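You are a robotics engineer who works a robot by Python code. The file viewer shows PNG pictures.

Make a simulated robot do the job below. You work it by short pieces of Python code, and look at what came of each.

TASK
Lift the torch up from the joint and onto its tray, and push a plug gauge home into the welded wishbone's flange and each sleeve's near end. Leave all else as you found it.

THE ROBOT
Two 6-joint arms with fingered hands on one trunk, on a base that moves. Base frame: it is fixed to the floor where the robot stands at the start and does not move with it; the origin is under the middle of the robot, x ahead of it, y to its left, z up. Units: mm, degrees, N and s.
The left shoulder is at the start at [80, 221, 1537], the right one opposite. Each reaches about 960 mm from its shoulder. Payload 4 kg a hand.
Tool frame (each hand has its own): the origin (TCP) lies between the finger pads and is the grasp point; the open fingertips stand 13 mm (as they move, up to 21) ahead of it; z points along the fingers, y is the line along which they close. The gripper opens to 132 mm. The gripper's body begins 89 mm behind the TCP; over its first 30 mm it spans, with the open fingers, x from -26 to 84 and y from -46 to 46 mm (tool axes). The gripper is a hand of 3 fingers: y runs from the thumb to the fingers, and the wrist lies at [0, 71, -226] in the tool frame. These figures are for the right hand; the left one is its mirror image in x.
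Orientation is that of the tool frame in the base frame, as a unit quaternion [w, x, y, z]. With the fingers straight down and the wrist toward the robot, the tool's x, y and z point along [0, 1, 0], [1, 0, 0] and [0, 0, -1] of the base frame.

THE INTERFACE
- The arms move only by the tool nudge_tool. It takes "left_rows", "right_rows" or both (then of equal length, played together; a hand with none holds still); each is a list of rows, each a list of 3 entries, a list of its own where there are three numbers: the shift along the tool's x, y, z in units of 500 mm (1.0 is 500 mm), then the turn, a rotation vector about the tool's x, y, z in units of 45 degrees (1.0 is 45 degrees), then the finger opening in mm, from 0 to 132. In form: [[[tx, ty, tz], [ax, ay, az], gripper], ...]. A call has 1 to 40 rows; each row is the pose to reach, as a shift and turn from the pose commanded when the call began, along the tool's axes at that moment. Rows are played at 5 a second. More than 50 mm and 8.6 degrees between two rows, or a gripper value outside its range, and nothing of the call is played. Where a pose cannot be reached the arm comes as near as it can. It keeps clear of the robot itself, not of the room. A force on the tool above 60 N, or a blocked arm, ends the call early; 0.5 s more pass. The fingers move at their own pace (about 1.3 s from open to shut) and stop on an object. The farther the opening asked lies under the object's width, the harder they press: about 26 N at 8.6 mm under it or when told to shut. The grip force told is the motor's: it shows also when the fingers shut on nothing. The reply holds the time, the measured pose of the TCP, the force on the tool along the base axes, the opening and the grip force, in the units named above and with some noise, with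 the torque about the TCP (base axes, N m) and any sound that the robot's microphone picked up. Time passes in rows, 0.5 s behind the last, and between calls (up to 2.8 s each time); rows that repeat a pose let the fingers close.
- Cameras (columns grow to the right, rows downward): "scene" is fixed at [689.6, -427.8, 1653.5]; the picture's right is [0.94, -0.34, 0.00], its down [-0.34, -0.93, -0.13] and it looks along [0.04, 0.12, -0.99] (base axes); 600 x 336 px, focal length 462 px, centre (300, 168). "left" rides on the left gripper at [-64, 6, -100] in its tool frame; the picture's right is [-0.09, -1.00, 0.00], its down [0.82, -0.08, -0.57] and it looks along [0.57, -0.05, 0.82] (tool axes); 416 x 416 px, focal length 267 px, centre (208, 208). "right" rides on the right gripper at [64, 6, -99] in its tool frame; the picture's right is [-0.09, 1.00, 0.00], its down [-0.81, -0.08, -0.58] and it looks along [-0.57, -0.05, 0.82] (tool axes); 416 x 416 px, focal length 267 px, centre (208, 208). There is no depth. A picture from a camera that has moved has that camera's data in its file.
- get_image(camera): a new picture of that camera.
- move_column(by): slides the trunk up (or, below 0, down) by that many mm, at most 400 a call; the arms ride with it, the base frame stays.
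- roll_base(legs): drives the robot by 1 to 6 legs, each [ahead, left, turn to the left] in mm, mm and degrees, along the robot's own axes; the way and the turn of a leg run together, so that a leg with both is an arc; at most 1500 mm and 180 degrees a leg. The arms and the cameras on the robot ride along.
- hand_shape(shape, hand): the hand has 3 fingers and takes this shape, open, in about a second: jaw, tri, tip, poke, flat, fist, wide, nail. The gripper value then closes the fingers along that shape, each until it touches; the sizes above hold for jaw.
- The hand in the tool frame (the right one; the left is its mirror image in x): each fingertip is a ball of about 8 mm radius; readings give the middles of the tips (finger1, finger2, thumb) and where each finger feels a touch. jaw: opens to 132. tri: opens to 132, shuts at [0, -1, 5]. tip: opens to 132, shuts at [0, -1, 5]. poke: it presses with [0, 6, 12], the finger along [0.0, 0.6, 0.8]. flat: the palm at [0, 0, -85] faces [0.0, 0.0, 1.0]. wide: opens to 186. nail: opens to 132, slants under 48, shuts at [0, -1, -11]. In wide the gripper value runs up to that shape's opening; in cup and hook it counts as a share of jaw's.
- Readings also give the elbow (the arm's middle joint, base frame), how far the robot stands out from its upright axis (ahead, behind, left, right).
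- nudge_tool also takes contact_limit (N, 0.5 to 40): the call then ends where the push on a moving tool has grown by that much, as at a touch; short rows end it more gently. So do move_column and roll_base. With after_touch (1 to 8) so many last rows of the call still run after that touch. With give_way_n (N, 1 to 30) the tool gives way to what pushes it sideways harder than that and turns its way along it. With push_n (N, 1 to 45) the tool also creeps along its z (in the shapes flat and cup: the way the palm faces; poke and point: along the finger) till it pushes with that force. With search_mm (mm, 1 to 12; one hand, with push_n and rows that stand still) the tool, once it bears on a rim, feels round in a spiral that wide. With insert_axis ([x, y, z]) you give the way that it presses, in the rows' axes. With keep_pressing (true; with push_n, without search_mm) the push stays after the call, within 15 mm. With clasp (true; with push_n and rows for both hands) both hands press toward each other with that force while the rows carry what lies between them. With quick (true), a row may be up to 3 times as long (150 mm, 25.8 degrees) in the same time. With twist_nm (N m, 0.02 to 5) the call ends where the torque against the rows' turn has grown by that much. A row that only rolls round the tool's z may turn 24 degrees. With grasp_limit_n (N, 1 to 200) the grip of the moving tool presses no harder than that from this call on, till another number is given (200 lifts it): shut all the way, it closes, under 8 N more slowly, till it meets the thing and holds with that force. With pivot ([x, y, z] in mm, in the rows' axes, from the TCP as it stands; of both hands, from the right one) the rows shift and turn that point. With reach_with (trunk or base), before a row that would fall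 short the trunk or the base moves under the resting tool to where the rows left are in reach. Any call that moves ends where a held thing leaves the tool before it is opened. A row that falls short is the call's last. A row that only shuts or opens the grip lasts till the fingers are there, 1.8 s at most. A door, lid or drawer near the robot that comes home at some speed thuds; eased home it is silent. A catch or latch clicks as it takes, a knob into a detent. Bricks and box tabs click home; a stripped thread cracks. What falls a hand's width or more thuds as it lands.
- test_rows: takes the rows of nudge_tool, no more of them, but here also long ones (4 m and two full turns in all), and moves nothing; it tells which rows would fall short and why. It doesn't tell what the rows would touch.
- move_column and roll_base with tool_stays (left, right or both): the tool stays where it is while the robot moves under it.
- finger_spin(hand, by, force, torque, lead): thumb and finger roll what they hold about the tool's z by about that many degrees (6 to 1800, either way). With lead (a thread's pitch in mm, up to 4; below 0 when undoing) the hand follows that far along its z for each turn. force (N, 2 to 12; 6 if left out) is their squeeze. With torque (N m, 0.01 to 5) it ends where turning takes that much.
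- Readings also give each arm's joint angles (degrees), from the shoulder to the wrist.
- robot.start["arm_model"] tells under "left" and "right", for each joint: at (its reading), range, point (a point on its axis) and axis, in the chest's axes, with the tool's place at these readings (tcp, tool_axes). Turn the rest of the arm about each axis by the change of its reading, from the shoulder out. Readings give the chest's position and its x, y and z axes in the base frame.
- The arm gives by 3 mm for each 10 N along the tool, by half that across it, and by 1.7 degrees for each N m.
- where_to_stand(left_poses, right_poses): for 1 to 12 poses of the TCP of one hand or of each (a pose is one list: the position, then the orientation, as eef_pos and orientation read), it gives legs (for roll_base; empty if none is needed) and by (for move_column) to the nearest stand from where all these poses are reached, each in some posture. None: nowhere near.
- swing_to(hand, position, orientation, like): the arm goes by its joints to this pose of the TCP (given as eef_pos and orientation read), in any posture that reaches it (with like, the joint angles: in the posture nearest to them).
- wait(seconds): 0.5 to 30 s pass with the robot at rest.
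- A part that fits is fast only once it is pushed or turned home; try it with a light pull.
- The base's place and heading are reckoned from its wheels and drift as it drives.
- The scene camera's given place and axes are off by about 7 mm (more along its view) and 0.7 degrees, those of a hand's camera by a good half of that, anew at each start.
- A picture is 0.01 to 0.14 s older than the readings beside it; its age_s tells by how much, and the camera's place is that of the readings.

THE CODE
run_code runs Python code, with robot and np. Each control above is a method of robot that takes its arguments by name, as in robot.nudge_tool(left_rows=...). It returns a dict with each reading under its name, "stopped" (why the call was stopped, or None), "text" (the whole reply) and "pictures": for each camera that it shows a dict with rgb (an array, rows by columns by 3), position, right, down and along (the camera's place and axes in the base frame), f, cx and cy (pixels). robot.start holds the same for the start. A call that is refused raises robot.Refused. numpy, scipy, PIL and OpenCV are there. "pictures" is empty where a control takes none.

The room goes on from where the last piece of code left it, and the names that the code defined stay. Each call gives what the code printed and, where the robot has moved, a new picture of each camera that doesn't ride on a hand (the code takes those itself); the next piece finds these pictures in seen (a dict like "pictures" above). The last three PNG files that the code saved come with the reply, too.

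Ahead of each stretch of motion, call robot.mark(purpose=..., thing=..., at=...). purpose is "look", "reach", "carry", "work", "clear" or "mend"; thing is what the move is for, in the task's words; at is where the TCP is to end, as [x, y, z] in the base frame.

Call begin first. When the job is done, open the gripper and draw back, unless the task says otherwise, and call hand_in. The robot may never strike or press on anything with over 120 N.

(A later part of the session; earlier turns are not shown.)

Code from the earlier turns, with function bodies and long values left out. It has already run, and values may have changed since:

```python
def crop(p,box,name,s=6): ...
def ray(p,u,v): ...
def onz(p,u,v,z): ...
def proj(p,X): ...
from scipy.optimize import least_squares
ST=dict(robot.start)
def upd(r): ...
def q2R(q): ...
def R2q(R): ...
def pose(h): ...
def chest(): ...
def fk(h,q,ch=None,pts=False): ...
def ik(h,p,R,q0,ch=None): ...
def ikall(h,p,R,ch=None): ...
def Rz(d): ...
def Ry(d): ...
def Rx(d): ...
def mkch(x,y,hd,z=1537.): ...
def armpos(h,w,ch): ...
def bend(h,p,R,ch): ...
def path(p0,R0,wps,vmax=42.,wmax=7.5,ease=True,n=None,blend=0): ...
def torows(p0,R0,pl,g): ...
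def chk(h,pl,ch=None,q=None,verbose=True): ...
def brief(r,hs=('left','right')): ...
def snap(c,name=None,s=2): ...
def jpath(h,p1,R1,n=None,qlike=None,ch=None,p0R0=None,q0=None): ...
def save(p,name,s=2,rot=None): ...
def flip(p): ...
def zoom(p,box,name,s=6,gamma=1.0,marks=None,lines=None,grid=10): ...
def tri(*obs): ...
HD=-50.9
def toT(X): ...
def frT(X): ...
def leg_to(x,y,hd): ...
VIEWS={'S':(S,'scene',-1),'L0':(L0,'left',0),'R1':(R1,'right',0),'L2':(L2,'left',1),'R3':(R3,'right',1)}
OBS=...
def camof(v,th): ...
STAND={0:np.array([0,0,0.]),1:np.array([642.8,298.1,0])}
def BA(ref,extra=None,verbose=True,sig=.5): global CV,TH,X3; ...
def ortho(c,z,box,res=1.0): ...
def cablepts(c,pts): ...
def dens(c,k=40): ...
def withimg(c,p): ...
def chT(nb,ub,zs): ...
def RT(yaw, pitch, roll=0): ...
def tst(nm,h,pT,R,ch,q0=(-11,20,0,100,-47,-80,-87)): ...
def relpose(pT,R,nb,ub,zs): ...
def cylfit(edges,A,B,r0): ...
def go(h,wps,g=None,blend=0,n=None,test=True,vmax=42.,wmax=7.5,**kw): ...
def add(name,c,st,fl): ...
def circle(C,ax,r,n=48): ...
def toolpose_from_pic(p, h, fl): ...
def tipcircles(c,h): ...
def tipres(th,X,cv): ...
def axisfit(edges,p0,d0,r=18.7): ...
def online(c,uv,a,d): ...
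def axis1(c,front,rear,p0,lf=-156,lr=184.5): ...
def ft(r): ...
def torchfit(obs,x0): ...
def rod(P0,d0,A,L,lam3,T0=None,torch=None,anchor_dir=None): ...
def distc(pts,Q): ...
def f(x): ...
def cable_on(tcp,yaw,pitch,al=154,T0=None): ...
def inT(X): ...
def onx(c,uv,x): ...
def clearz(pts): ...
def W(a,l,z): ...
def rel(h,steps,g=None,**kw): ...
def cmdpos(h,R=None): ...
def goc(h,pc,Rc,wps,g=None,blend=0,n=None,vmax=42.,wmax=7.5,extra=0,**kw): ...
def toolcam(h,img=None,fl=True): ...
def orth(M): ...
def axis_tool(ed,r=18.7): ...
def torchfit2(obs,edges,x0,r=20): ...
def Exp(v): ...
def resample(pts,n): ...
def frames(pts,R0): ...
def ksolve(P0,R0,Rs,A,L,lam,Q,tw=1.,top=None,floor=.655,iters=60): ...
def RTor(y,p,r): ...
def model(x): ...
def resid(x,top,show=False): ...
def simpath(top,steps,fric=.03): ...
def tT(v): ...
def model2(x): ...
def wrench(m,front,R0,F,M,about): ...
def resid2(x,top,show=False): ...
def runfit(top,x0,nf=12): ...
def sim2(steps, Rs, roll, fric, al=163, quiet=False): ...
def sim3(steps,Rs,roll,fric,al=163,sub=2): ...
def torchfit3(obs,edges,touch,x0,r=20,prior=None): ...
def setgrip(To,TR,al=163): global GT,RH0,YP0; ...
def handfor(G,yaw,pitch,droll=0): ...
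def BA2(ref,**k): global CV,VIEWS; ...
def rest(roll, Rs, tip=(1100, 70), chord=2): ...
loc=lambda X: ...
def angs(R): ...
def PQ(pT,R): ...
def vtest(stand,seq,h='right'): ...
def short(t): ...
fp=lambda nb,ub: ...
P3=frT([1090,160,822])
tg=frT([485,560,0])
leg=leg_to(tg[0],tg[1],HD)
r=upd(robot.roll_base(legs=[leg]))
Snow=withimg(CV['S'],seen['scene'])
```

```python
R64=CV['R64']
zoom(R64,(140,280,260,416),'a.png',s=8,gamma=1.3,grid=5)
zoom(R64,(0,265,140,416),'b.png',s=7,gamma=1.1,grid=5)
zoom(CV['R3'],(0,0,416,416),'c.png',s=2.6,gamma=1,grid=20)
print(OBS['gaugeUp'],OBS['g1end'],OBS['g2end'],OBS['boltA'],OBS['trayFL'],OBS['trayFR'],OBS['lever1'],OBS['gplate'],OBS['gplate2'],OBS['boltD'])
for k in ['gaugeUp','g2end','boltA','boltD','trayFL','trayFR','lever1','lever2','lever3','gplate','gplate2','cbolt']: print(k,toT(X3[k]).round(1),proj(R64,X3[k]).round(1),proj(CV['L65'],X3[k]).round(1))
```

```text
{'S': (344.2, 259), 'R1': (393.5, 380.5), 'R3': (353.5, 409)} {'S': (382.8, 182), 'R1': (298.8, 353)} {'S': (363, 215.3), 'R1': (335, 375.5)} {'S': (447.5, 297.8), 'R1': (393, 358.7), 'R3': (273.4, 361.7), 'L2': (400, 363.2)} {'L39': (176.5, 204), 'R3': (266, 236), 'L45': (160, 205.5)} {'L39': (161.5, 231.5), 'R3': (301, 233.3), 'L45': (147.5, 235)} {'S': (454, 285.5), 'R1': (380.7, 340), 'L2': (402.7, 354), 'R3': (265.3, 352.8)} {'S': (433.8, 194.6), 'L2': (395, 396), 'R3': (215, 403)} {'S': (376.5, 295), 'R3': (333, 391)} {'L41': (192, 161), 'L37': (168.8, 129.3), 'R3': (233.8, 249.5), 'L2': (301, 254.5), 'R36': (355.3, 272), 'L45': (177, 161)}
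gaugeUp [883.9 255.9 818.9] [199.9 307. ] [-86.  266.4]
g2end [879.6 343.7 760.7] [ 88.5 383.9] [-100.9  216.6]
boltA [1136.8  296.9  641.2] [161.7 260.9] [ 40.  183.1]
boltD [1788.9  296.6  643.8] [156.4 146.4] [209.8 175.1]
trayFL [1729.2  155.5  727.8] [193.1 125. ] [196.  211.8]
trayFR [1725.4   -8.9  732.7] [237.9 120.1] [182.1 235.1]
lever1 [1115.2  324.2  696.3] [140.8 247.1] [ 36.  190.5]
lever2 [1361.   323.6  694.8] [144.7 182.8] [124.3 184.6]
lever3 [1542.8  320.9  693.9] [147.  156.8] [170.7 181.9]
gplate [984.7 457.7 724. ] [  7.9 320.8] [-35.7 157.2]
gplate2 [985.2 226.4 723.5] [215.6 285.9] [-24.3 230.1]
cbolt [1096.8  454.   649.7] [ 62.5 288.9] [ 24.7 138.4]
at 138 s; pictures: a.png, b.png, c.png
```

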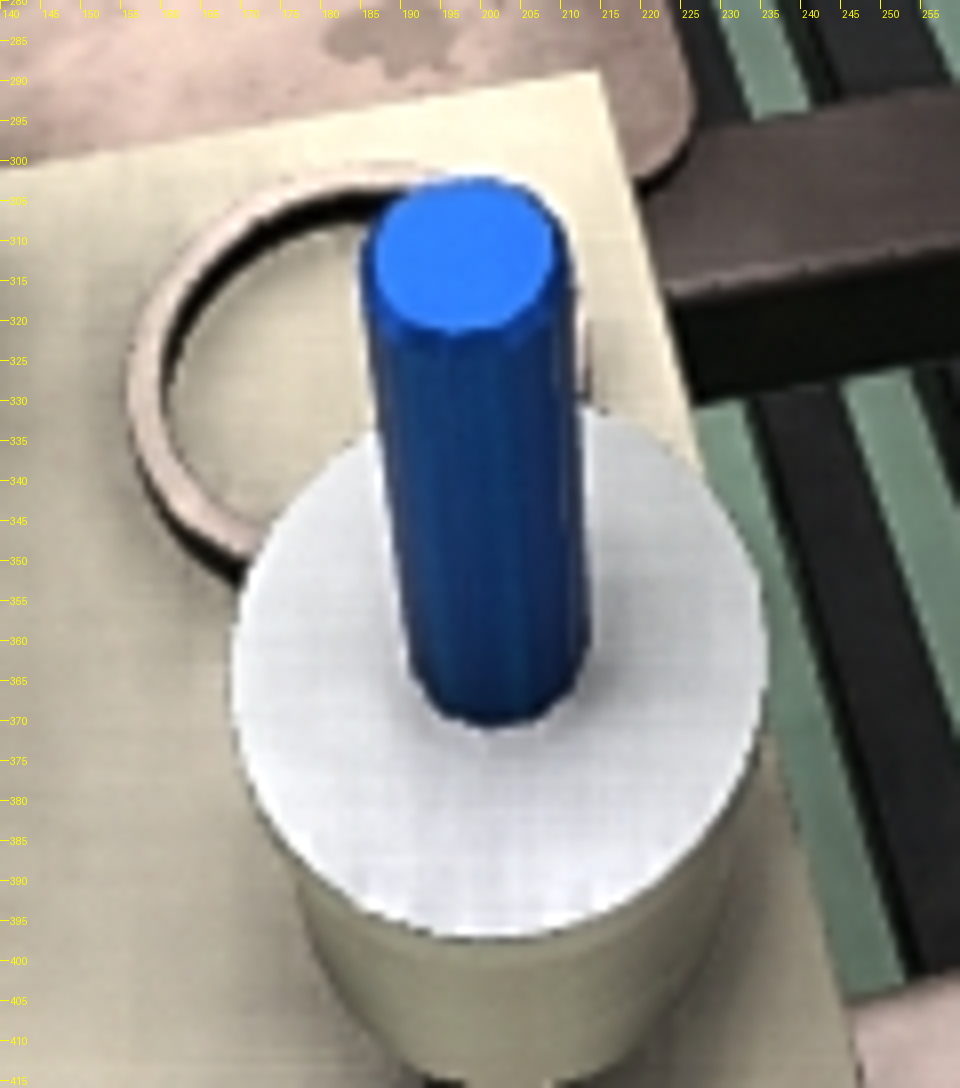

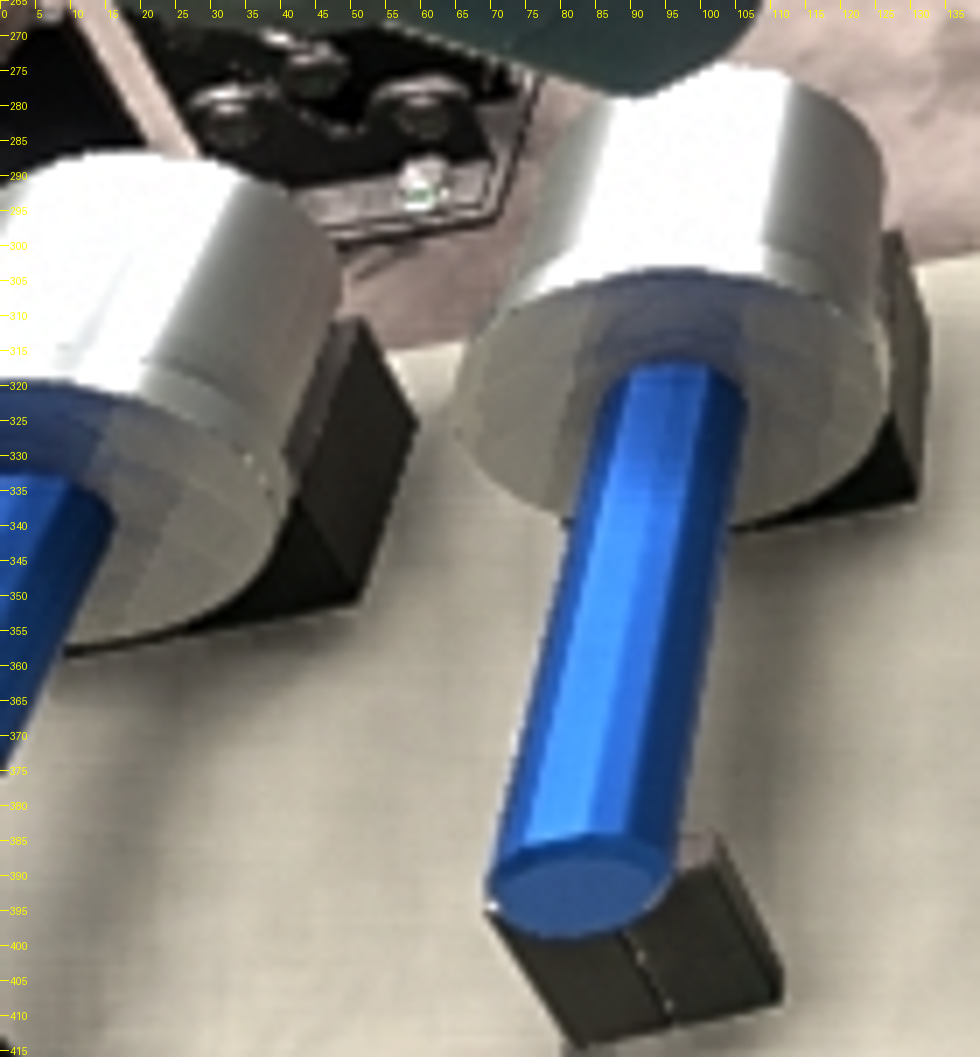

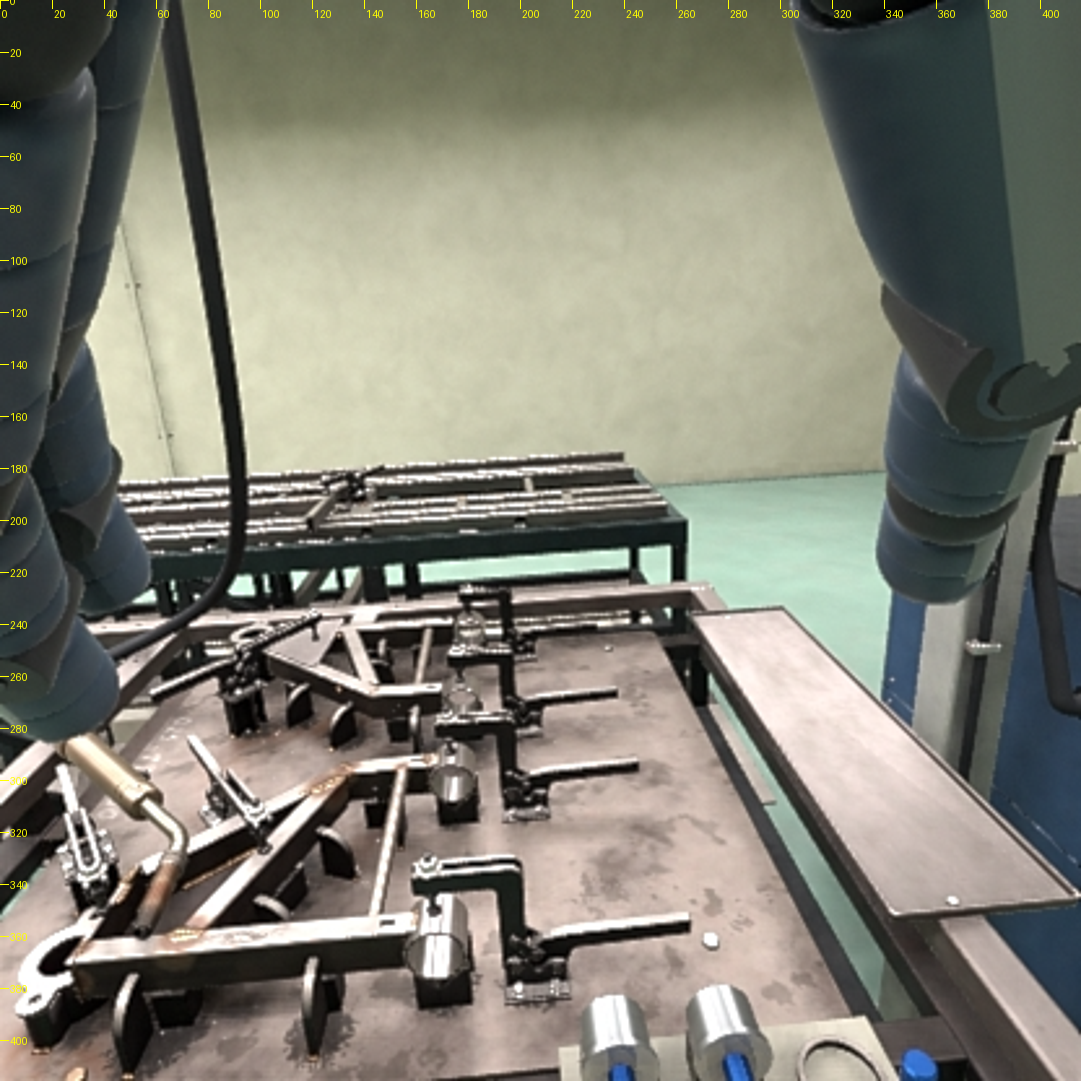

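```python
L65=CV['L65']
zoom(L65,(15,70,175,200),'a.png',s=8,gamma=.9,grid=5,marks=[X3[k] for k in X3 if k not in('screw','relief','trigger','handle_back','handle_front','bend','nozzletip','cable1')])
zoom(R64,(120,110,260,280),'b.png',s=6.5,gamma=1.1,grid=5,marks=[X3[k] for k in ['boltA','boltD','trayFL','trayFR','lever1','lever2','lever3','trayBolt']])
for k in X3: 
    uv=proj(L65,X3[k]); 
    if 0<uv[0]<416 and 0<uv[1]<416: print(k,toT(X3[k]).round(1),uv.round(1))
```

```text
boltA [1136.8  296.9  641.2] [ 40.  183.1]
slot [1114.1  601.7  724.1] [44.6 99.8]
sl1 [1096.1  559.5  698.1] [ 30.2 110.3]
sl2 [1341.6  558.6  697.6] [139.3 121.8]
clampTop [1115.6  558.8  789.9] [ 52.4 138.8]
tack1 [1059.2  667.2  641.1] [ 0.9 36.6]
lever1 [1115.2  324.2  696.3] [ 36.  190.5]
lever2 [1361.   323.6  694.8] [124.3 184.6]
cbolt [1096.8  454.   649.7] [ 24.7 138.4]
spinM [1219.6  743.1  783.2] [124.9  54.7]
lever3 [1542.8  320.9  693.9] [170.7 181.9]
boltD [1788.9  296.6  643.8] [209.8 175.1]
trayFL [1729.2  155.5  727.8] [196.  211.8]
trayFR [1725.4   -8.9  732.7] [182.1 235.1]
trayBolt [1716.3   96.2  722.2] [188.  219.8]
clamp2Top [1358.7  562.1  789.4] [160.3 142.6]
slot2 [1359.   599.9  724.8] [154.2 114.8]
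clamp3Top [1534.1  564.9  800.5] [213.4 146.8]
clamp4Top [1784.4  554.9  789.5] [261.1 149.3]
at 138 s; pictures: a.png, b.png
```

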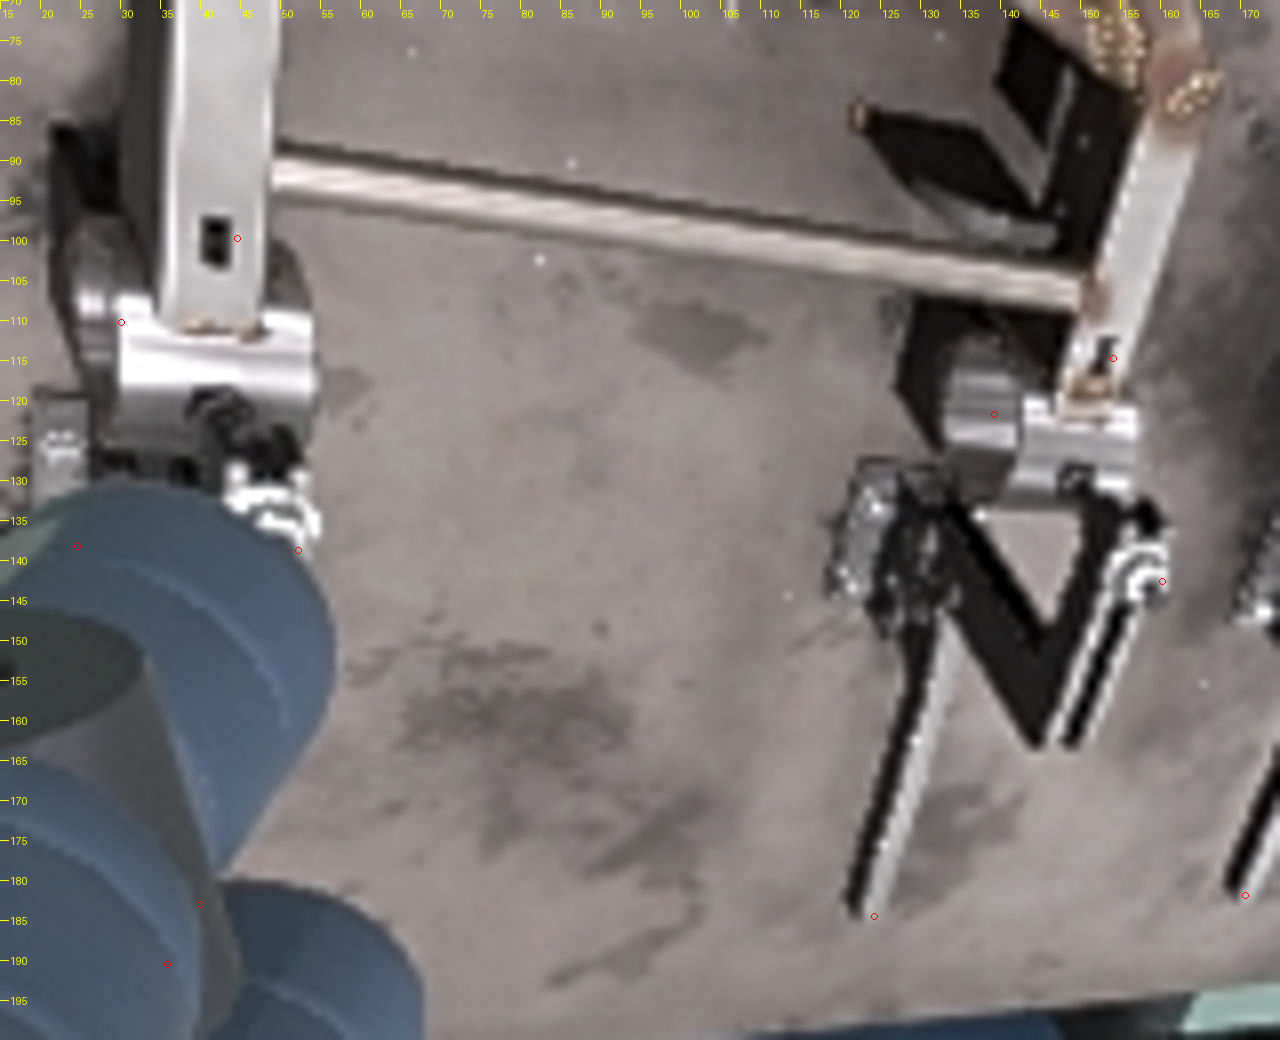

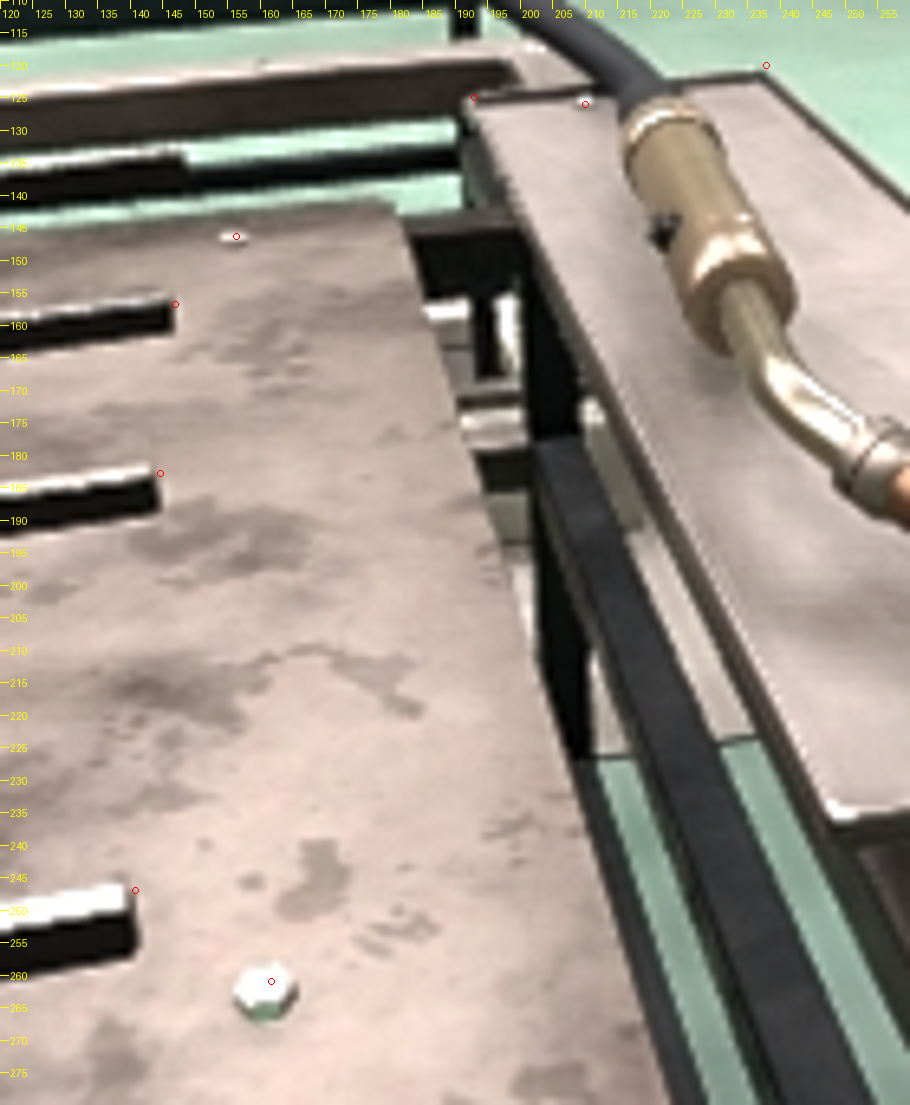

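```python
def ob(v,**kw):
    for k,uv in kw.items(): OBS.setdefault(k,{})[v]=uv
ob('R64',boltA=(160.8,261.3),boltD=(156,146.2),trayBolt=(210,125.6),trayFL=(192.3,125),trayFR=(237.3,121),lever1=(139.3,248),lever2=(143.5,182.7),lever3=(146,156),gaugeUp=(198,311.7),g2end=(82,393),gplate2=(214.7,288.7),cbolt=(60.5,291.5))
ob('R62',boltA=(43.5,382.5),boltD=(119.5,146.3),trayFL=(165,116),trayFR=(226,112),trayBolt=(189,117.5),lever3=(108,130),lever2=(90.5,161))
ob('L65',slot=(42,100.3),slot2=(153,114.3),lever2=(123,184),lever3=(170,181.8),clamp2Top=(158,142),boltD=(209.3,175))
OBS['g2end'].pop('R64')
BA2(5,verbose=False)
print({k:TH[k].round(2) for k in TH if k not in VIEWS})
for k in ['gaugeUp','g1end','g2end','boltA','boltD','lever1','lever2','lever3','gplate','gplate2','cbolt','slot','slot2','sl1','sl2','fh_near','fh_far','clampTop','clamp2Top']:
    print('%-10s'%k,toT(X3[k]).round(1),{v:round(float(np.linalg.norm(proj(CV[v],X3[k])-uv)),1) for v,uv in OBS[k].items()})
R64=CV['R64']; S=CV['S']
def circres(c,C,ax,r,pts):
    # distance in mm, in the circle's plane
    out=[]
    for u_,v_ in pts:
        o,d=ray(c,u_,v_); t=((C-o)@ax)/(d@ax); out.append(np.linalg.norm(o+t*d-C)-r)
    return np.array(out)
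def linres(c,C,ax,r,pts):
    out=[]
    for u_,v_ in pts:
        o,d=ray(c,u_,v_); n=np.cross(ax,d); out.append(abs((o-C)@n)/np.linalg.norm(n)-r)
    return np.array(out)
Z=np.array([0,0,1.])
col=[(169,364),(172,350),(180,338.5),(222,334.5),(232,345),(236,361),(233,376),(222,390),(202,397.3),(183,391.5),(172.5,379)]
top=[(187,312),(191,305),(198.5,302.2),(206,304),(209,310.5),(206,317.5),(198,321),(190.5,319)]
base=[(191.5,363.5),(195,368.5),(202,370.8),(209,368.3),(213.3,361)]
hl=[(185.2,315),(188,340),(190.5,358),(211.8,315),(212.8,335),(213.7,355)]
def f(x):
    C=frT([x[0],x[1],0]); 
    return np.r_[circres(R64,C+Z*x[2],Z,x[4],col),circres(R64,C+Z*x[3],Z,x[5],top),circres(R64,C+Z*x[2],Z,x[6],base),linres(R64,C,Z,x[6],hl),(proj(S,C+Z*x[3])-[344.2,259])*1.]
s=least_squares(f,[881,258,760,820,26,7.5,9]); print(s.x.round(2),np.abs(s.fun).max().round(2),s.fun[-2:].round(1)); UG=s.x
zoom(R64,(140,280,260,416),'a.png',s=8,gamma=1.3,grid=5,lines=[circle(frT([UG[0],UG[1],z]),Z,r) for z,r in [(UG[2],UG[4]),(UG[3],UG[5]),(UG[2]-4,23.5),(UG[2]-30,23.5),(724,23.5)]])
```

```text
{'scene': array([-1.84, 10.89, -0.02, -1.03,  0.14,  0.41]), 'left': array([-0.91,  1.14,  1.82, -0.23,  0.07,  0.04]), 'right': array([-4.51,  2.77,  0.19,  0.24, -0.13,  0.16]), 'st0': array([12.74,  1.91,  0.63]), 'st1': array([ 1.75,  0.57, -0.2 ]), 'st2': array([-4.72, -0.61,  0.05]), 'st3': array([-1.42,  0.01,  0.02]), 'st4': array([ 0.29,  5.28, -0.15])}
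gaugeUp    [878.6 257.8 821.1] {'S': 0.2, 'R1': 0.5, 'R3': 0.4, 'R64': 0.1}
g1end      [874.9 420.4 762.6] {'S': 0.4, 'R1': 0.4}
g2end      [874.5 345.1 762.8] {'S': 0.5, 'R1': 0.4}
boltA      [1129.3  298.3  644.9] {'S': 0.2, 'R1': 0.2, 'R3': 0.3, 'L2': 0.4, 'R64': 0.8, 'R62': 0.4}
boltD      [1785.1  297.5  643.4] {'L41': 0.2, 'L37': 0.2, 'R3': 0.4, 'L2': 0.2, 'R36': 0.1, 'L45': 0.2, 'R64': 0.2, 'R62': 1.2, 'L65': 0.1}
lever1     [1108.9  325.4  698.8] {'S': 0.6, 'R1': 0.4, 'L2': 0.5, 'R3': 0.2, 'R64': 0.1}
lever2     [1357.6  323.9  695.6] {'R1': 0.9, 'L2': 0.8, 'R3': 0.3, 'L41': 0.1, 'L37': 0.3, 'R38': 0.1, 'R64': 0.6, 'R62': 49.2, 'L65': 0.7}
lever3     [1539.3  321.2  694.8] {'L41': 0.3, 'L37': 0.6, 'R3': 0.2, 'L2': 0.5, 'R40': 0.4, 'L45': 0.7, 'R64': 0.6, 'R62': 34.0, 'L65': 0.2}
gplate     [979.1 458.3 726.1] {'S': 0.1, 'L2': 0.1, 'R3': 0.1}
gplate2    [979.4 228.4 725.2] {'S': 0.2, 'R3': 0.4, 'R64': 0.2}
cbolt      [1091.1  454.6  650.5] {'S': 0.2, 'L2': 0.9, 'R3': 0.1, 'R64': 0.4}
slot       [1108.5  601.5  726. ] {'S': 0.2, 'R1': 0.2, 'L2': 0.2, 'R3': 0.3, 'L65': 0.7}
slot2      [1354.9  600.7  724.9] {'L39': 0.0, 'L37': 0.7, 'R22': 0.2, 'L2': 1.1, 'L65': 0.1}
sl1        [1090.6  559.8  699.7] {'R1': 0.6, 'L0': 0.5, 'L2': 0.2, 'R3': 0.3}
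sl2        [1335.8  559.   698.8] {'R1': 0.1, 'L2': 0.2, 'R3': 0.2}
fh_near    [1097.8  914.8  687.8] {'S': 0.3, 'R1': 0.6, 'L0': 0.5, 'L2': 0.3, 'R3': 0.5}
fh_far     [1190.4  911.3  685.9] {'L2': 0.3, 'R3': 0.3}
clampTop   [1110.   559.1  791.2] {'S': 0.3, 'R1': 0.7, 'L2': 0.6, 'R3': 0.3}
clamp2Top  [1355.4  562.1  787.9] {'L41': 0.4, 'L37': 0.2, 'L2': 1.7, 'R3': 1.6, 'L45': 0.2, 'L65': 0.8}
[878.06 257.74 765.32 822.25  25.76   7.27   8.74] 0.29 [ 0.  -0.1]
at 138 s; pictures: a.png
```

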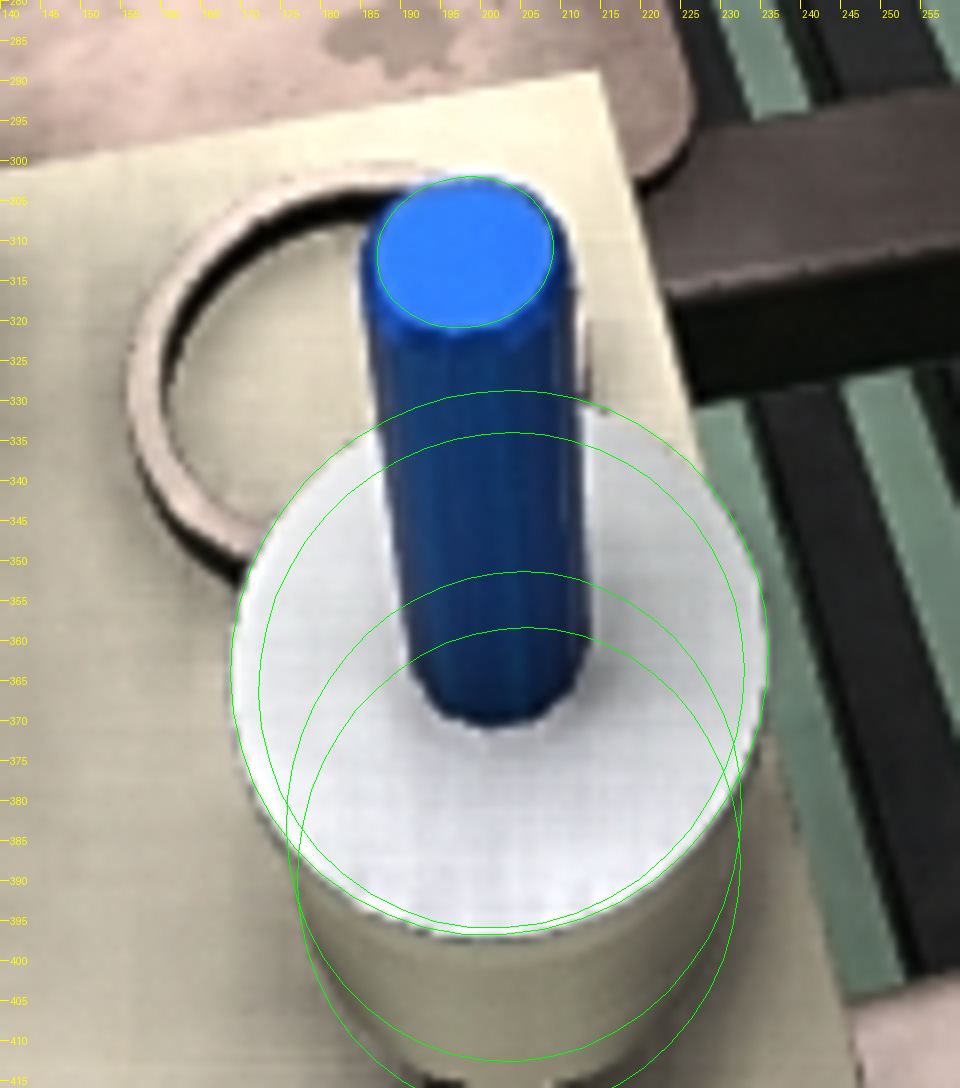

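```python
OBS['lever2'].pop('R62'); OBS['lever3'].pop('R62')
ob('R62',lever3=(90.5,161))
BA2(5,verbose=False); R64=CV['R64']; S=CV['S']
s=least_squares(f,UG); UG=s.x; print(UG.round(2))
ch=chest()
for zs in (1349,1400):
  for st in [(600,1000),(630,1020)]:
    c_=chT(*st,zs); print(st,zs)
    for P in ([1145,915,830],[1145,915,734]): tst(str(P),'right',P,RT(0,5),c_)
Pg=frT([UG[0]-.4,UG[1]-2,806]); Rg=RT(0,5)
robot.mark(purpose='reach',thing='plug gauge',at=Pg.tolist())
pl=path(*pose('right'),[(Pg+[0,0,35],Rg),(Pg,Rg)],blend=15,vmax=24,wmax=6); n_=len(pl); print(n_)
r=go('right',[(Pg+[0,0,35],Rg),(Pg,Rg)],blend=15,vmax=24,wmax=6,g=list(np.r_[np.linspace(76,44,n_-1)[1:],44,44]))
if r:
    add('R66','right',5,True)
    zoom(CV['R66'],(0,0,416,416),'a.png',s=2.6,gamma=1.1,grid=20,lines=[circle(frT([UG[0],UG[1],z]),Z,r_) for z,r_ in [(UG[2],UG[4]),(UG[3],UG[5]),(724,23.5)]])
```

```text
[878.98 257.59 763.54 820.99  25.98   7.34   8.82]
(600, 1000) 1349
[1145, 915, 830] [ -25.   18.    0.   87.  -42. -113.  -78.] err 0 elbow [ 817.  843. 1004.]
[1145, 915, 734] [ -25.   17.    0.   71.  -38. -101.  -67.] err 0 elbow [ 816.  842. 1003.]
(630, 1020) 1349
[1145, 915, 830] [ -24.   12.    0.   95.  -42. -115.  -80.] err 0 elbow [817. 847. 991.]
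[1145, 915, 734] [ -24.   11.    0.   80.  -39. -103.  -69.] err 0 elbow [813. 845. 990.]
(600, 1000) 1400
[1145, 915, 830] [ -25.   17.    0.   80.  -40. -107.  -72.] err 0 elbow [ 813.  841. 1053.]
[1145, 915, 734] [-25.  19.   0.  60. -38. -94. -61.] err 0 elbow [ 827.  848. 1060.]
(630, 1020) 1400
[1145, 915, 830] [ -24.   11.    0.   87.  -40. -108.  -74.] err 0 elbow [ 812.  845. 1040.]
[1145, 915, 734] [-24.  13.   0.  69. -38. -95. -63.] err 0 elbow [ 821.  849. 1044.]
7
t 139.7 stopped: None
right [751.6, -520.5, 805.8] [0.04, 0.431, 0.901, -0.021] F [-0.2, -0.2, -0.3] T [-0.02, -0.01, -0.02] w 44.2 0.0 q [2.2, -12.7, 0.0, 118.5, -40.2, -96.8, -98.3]
base [737.4, -23.2, -50.7] chest [738.8, -23.4, 1348.6]
  > right joints allow a turn about the tool's z of: [20.0, -70.0]
TCP in table frame [877.9 255.  805.8] tips [[12.9, 28.3, 5.3], [-11.5, 30.1, 5.3], [0.5, -29.7, 4.0]]
pic 66 right [ 711.5 -460.   898. ] [ 0.361 -0.536 -0.763]
at 140 s; pictures: scene, a.png
```

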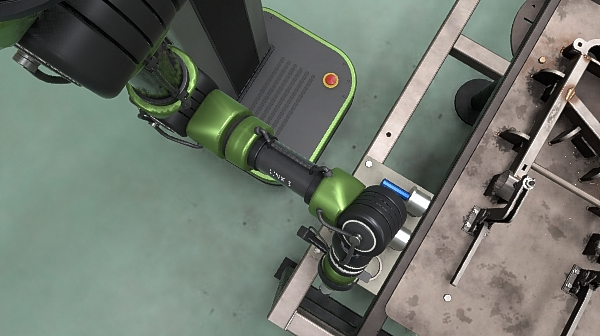

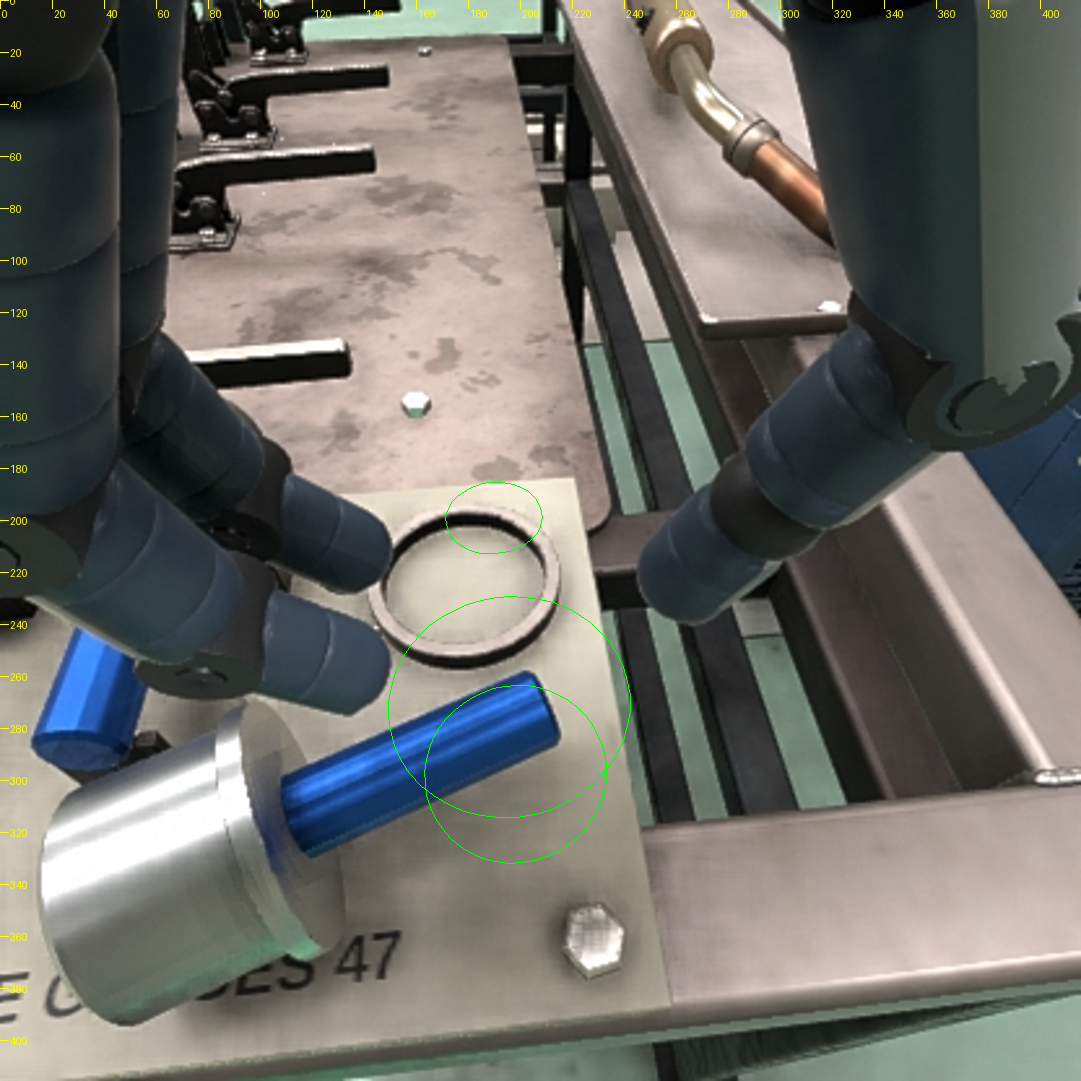

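```python
print(ST['text'])
add('R67','right',5,True); add('L68','left',5,False)
zoom(CV['R67'],(0,0,416,416),'a.png',s=2.6,gamma=1.1,grid=20)
sp=robot.get_image(camera='scene'); sp=sp['pictures']['scene']
zoom(withimg(CV['S'],sp),(280,150,440,310),'b.png',s=6.5,gamma=.9,grid=10)
for p_,R_ in pl: print(toT(p_).round(1),angs(R_))
```

```text
t: 139.7
left_eef_pos: [1326.3, -286.2, 1219.2]
left_orientation: [0.003, -0.454, 0.829, -0.325]
left_force: [-0.6, -0.1, 0.5]
left_ft_torque: [-0.01, 0.03, 0.02]
left_width: 131.9
left_grip_force: 0.0
left_shape: jaw
left_fingertips: [[-11.5, 73.6, 5.3], [12.5, 73.7, 4.6], [-0.4, -75.1, 3.8]]
left_joint angles: [12.8, 27.0, 0.0, 141.4, 4.3, -93.1, -163.4]
left_elbow: [1119.2, -71.5, 1032.8]
right_eef_pos: [751.6, -520.5, 805.8]
right_orientation: [0.04, 0.431, 0.901, -0.021]
right_force: [-0.2, -0.2, -0.3]
right_ft_torque: [-0.02, -0.01, -0.02]
right_width: 44.2
right_grip_force: 0.0
right_shape: jaw
right_fingertips: [[12.9, 28.3, 5.3], [-11.5, 30.1, 5.3], [0.5, -29.7, 4.0]]
right_joint angles: [2.2, -12.7, 0.0, 118.5, -40.2, -96.8, -98.3]
right_elbow: [590.1, -186.2, 976.1]
right joints allow a turn about the tool's z of: [20.0, -70.0]
trunk travel left (down, up): [-602.0, 238.0]
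robot x, y, heading: [737.4, -23.2, -50.7]
stands out: [650.0, 290.0, 388.0, 373.0]
chest position: [738.8, -23.4, 1348.6]
chest axes: [[0.6314, -0.7754, -0.0017], [0.7754, 0.6314, -0.0003], [0.0013, -0.0012, 1.0]]
pic 67 right [ 711.5 -460.   898. ] [ 0.361 -0.536 -0.763]
pic 68 left [1328.  -181.9 1276.4] [-0.05  -0.892 -0.45 ]
[863.7 256.2 900.3] [-4.7 22.2  0.1]
[867.  256.1 887.1] [-3.7 18.4 -0.1]
[871.4 255.9 868.1] [-2.3 13.3 -0.1]
[874.8 255.8 848.2] [-1.2  9.4 -0.1]
[878.2 255.6 828.3] [-0.1  5.4 -0. ]
[878.6 255.6 812.8] [-0.  5. -0.]
[878.6 255.6 806. ] [-0.  5.  0.]
at 140 s; pictures: a.png, b.png
```

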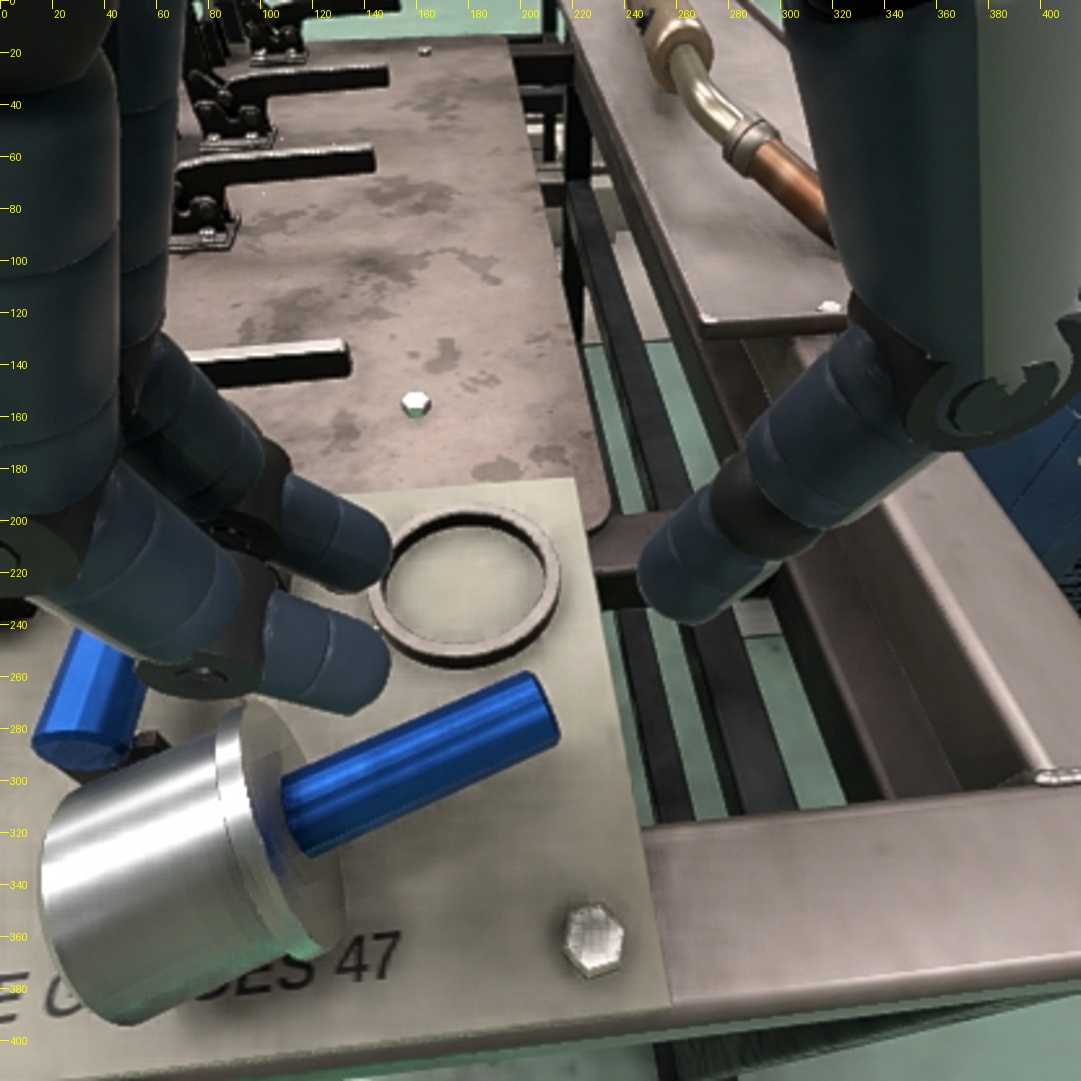

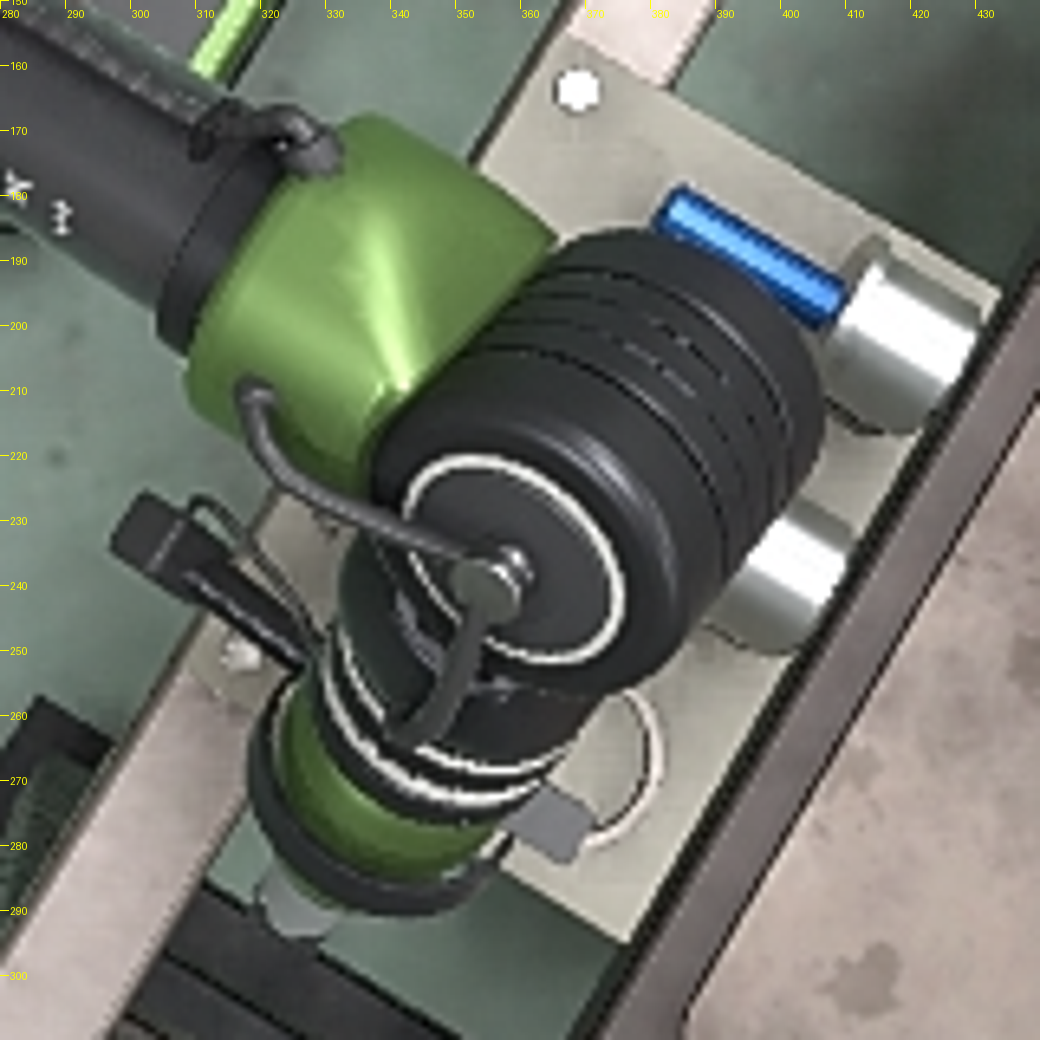

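```python
R67=CV['R67']
for k in ['gplate2','boltA','boltD','lever1','g2end']: print(k,proj(R67,X3[k]).round(1))
print('ring',toT(onz(R67,178.5,223,731)).round(1),'bolt',toT(onz(R67,228.5,361,730)).round(1),'corner',toT(onz(R67,258,387,725)).round(1),'front edge',toT(onz(R67,20,414,725)).round(1))
zoom(R67,(0,230,230,410),'a.png',s=5.6,gamma=1.1,grid=5)
```

```text
gplate2 [221.6 185.5]
boltA [160.2 156.1]
boltD [163.3  20.3]
lever1 [132.6 134.5]
g2end [ 34.3 290.4]
ring [935.8 268.7 731. ] bolt [837.  243.7 730. ] corner [823.8 229.2 725. ] front edge [824.8 354.8 725. ]
at 140 s; pictures: a.png
```

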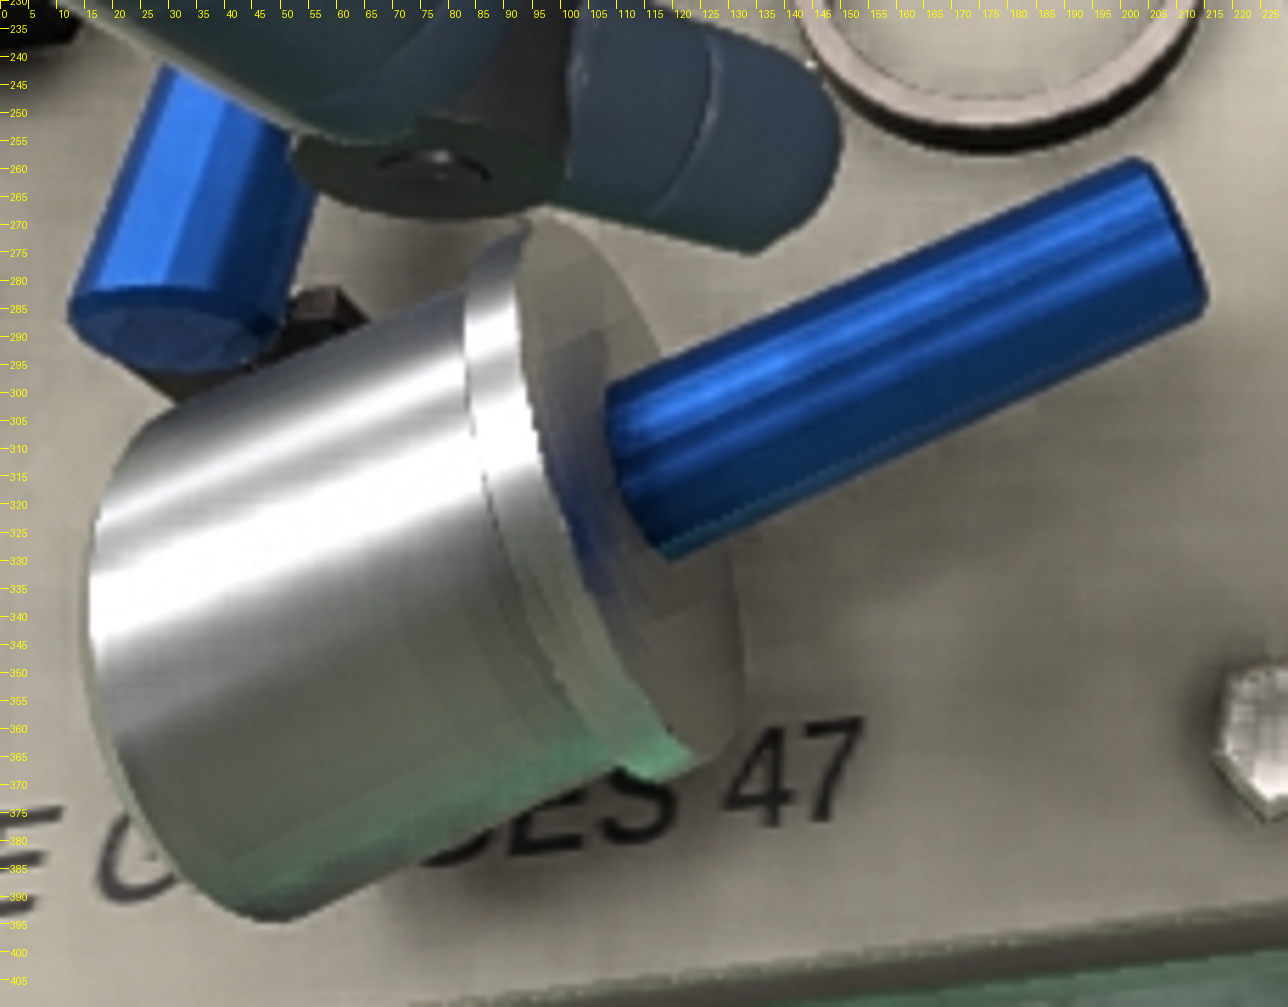

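```python
def cpx(c,C,ax,r,pts):
    P=np.array([proj(c,X) for X in circle(C,ax,r,240)]); out=[]
    for p in pts:
        p=np.array(p,float); A=P[:-1];B=P[1:]; d=B-A; t=np.clip(((p-A)*d).sum(1)/(d*d).sum(1),0,1); out.append(np.linalg.norm(A+t[:,None]*d-p,axis=1).min())
    return np.array(out)
def axof(yaw,el): return frT([np.cos(np.radians(el))*np.cos(np.radians(yaw)),np.cos(np.radians(el))*np.sin(np.radians(yaw)),np.sin(np.radians(el))])
colb=[(95,269.5),(105,277),(116,292),(130,330),(133,350),(130,362),(124,365.5),(112,351),(102,329),(95.5,305),(92.5,285)]
colf=[(83.5,285),(84.5,305),(90,330),(100,355),(108,366)]
hed=[(120,293.5),(160,276.5),(198,259.5),(125,327.5),(170,306.5),(210,288.5)]
head=[(35,300),(60,290.5),(80,282.5),(58,392),(80,380),(105,368)]
nose=[(15.5,340),(17,360),(22,378),(33,389),(20,315)]
endp=[(207.5,262),(212.5,272),(215.5,282)]
hb=[(108.3,303),(110,315),(115,326)]
def f(x):
    C=frT(x[:3]); a=axof(x[3],x[4])
    return np.r_[cpx(R67,C,a,26,colb),cpx(R67,C+a*x[5],a,26,colf),linres(R67,C,a,8.9,hed)*1.7,linres(R67,C,a,x[6],head)*1.7,cpx(R67,C+a*x[7],a,x[6],nose)*.5,cpx(R67,C-a*x[8],a,8,endp),cpx(R67,C,a,8.9,hb)]
s=least_squares(f,[865,300,751,110,-4,4,23.5,36,57.5]); LG=s.x; print(LG.round(2),s.fun.round(1))
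C=frT(LG[:3]); a=axof(LG[3],LG[4])
zoom(R67,(0,230,230,410),'a.png',s=5.6,gamma=1.1,grid=5,lines=[circle(C+a*d,a,r_) for d,r_ in [(0,26),(LG[5],26),(LG[7],LG[6]),(-LG[8],8),(0,8.9)]])
for d in (-58,-40,0,37): print(d,toT(C+a*d).round(1))
```

```text
[861.26 303.74 752.87 107.92  -4.41   4.93  22.79  37.    58.51] [ 0.7  2.4  0.5  0.7  1.   0.6  0.7  0.5  0.5  0.   0.1  1.1  0.8  0.   0.9  0.7 -0.  -0.3  0.2 -0.5 -0.7 -0.4  0.8  0.1 -0.1  0.4 -0.6 -0.5  0.6  0.1  1.1
  0.1  0.8  0.1  1.   0.9  1.4  0.8  1.1]
-58 [879.1 248.7 757.3]
-40 [873.5 265.8 755.9]
0 [861.3 303.7 752.9]
37 [849.9 338.8 750. ]
at 140 s; pictures: a.png
```

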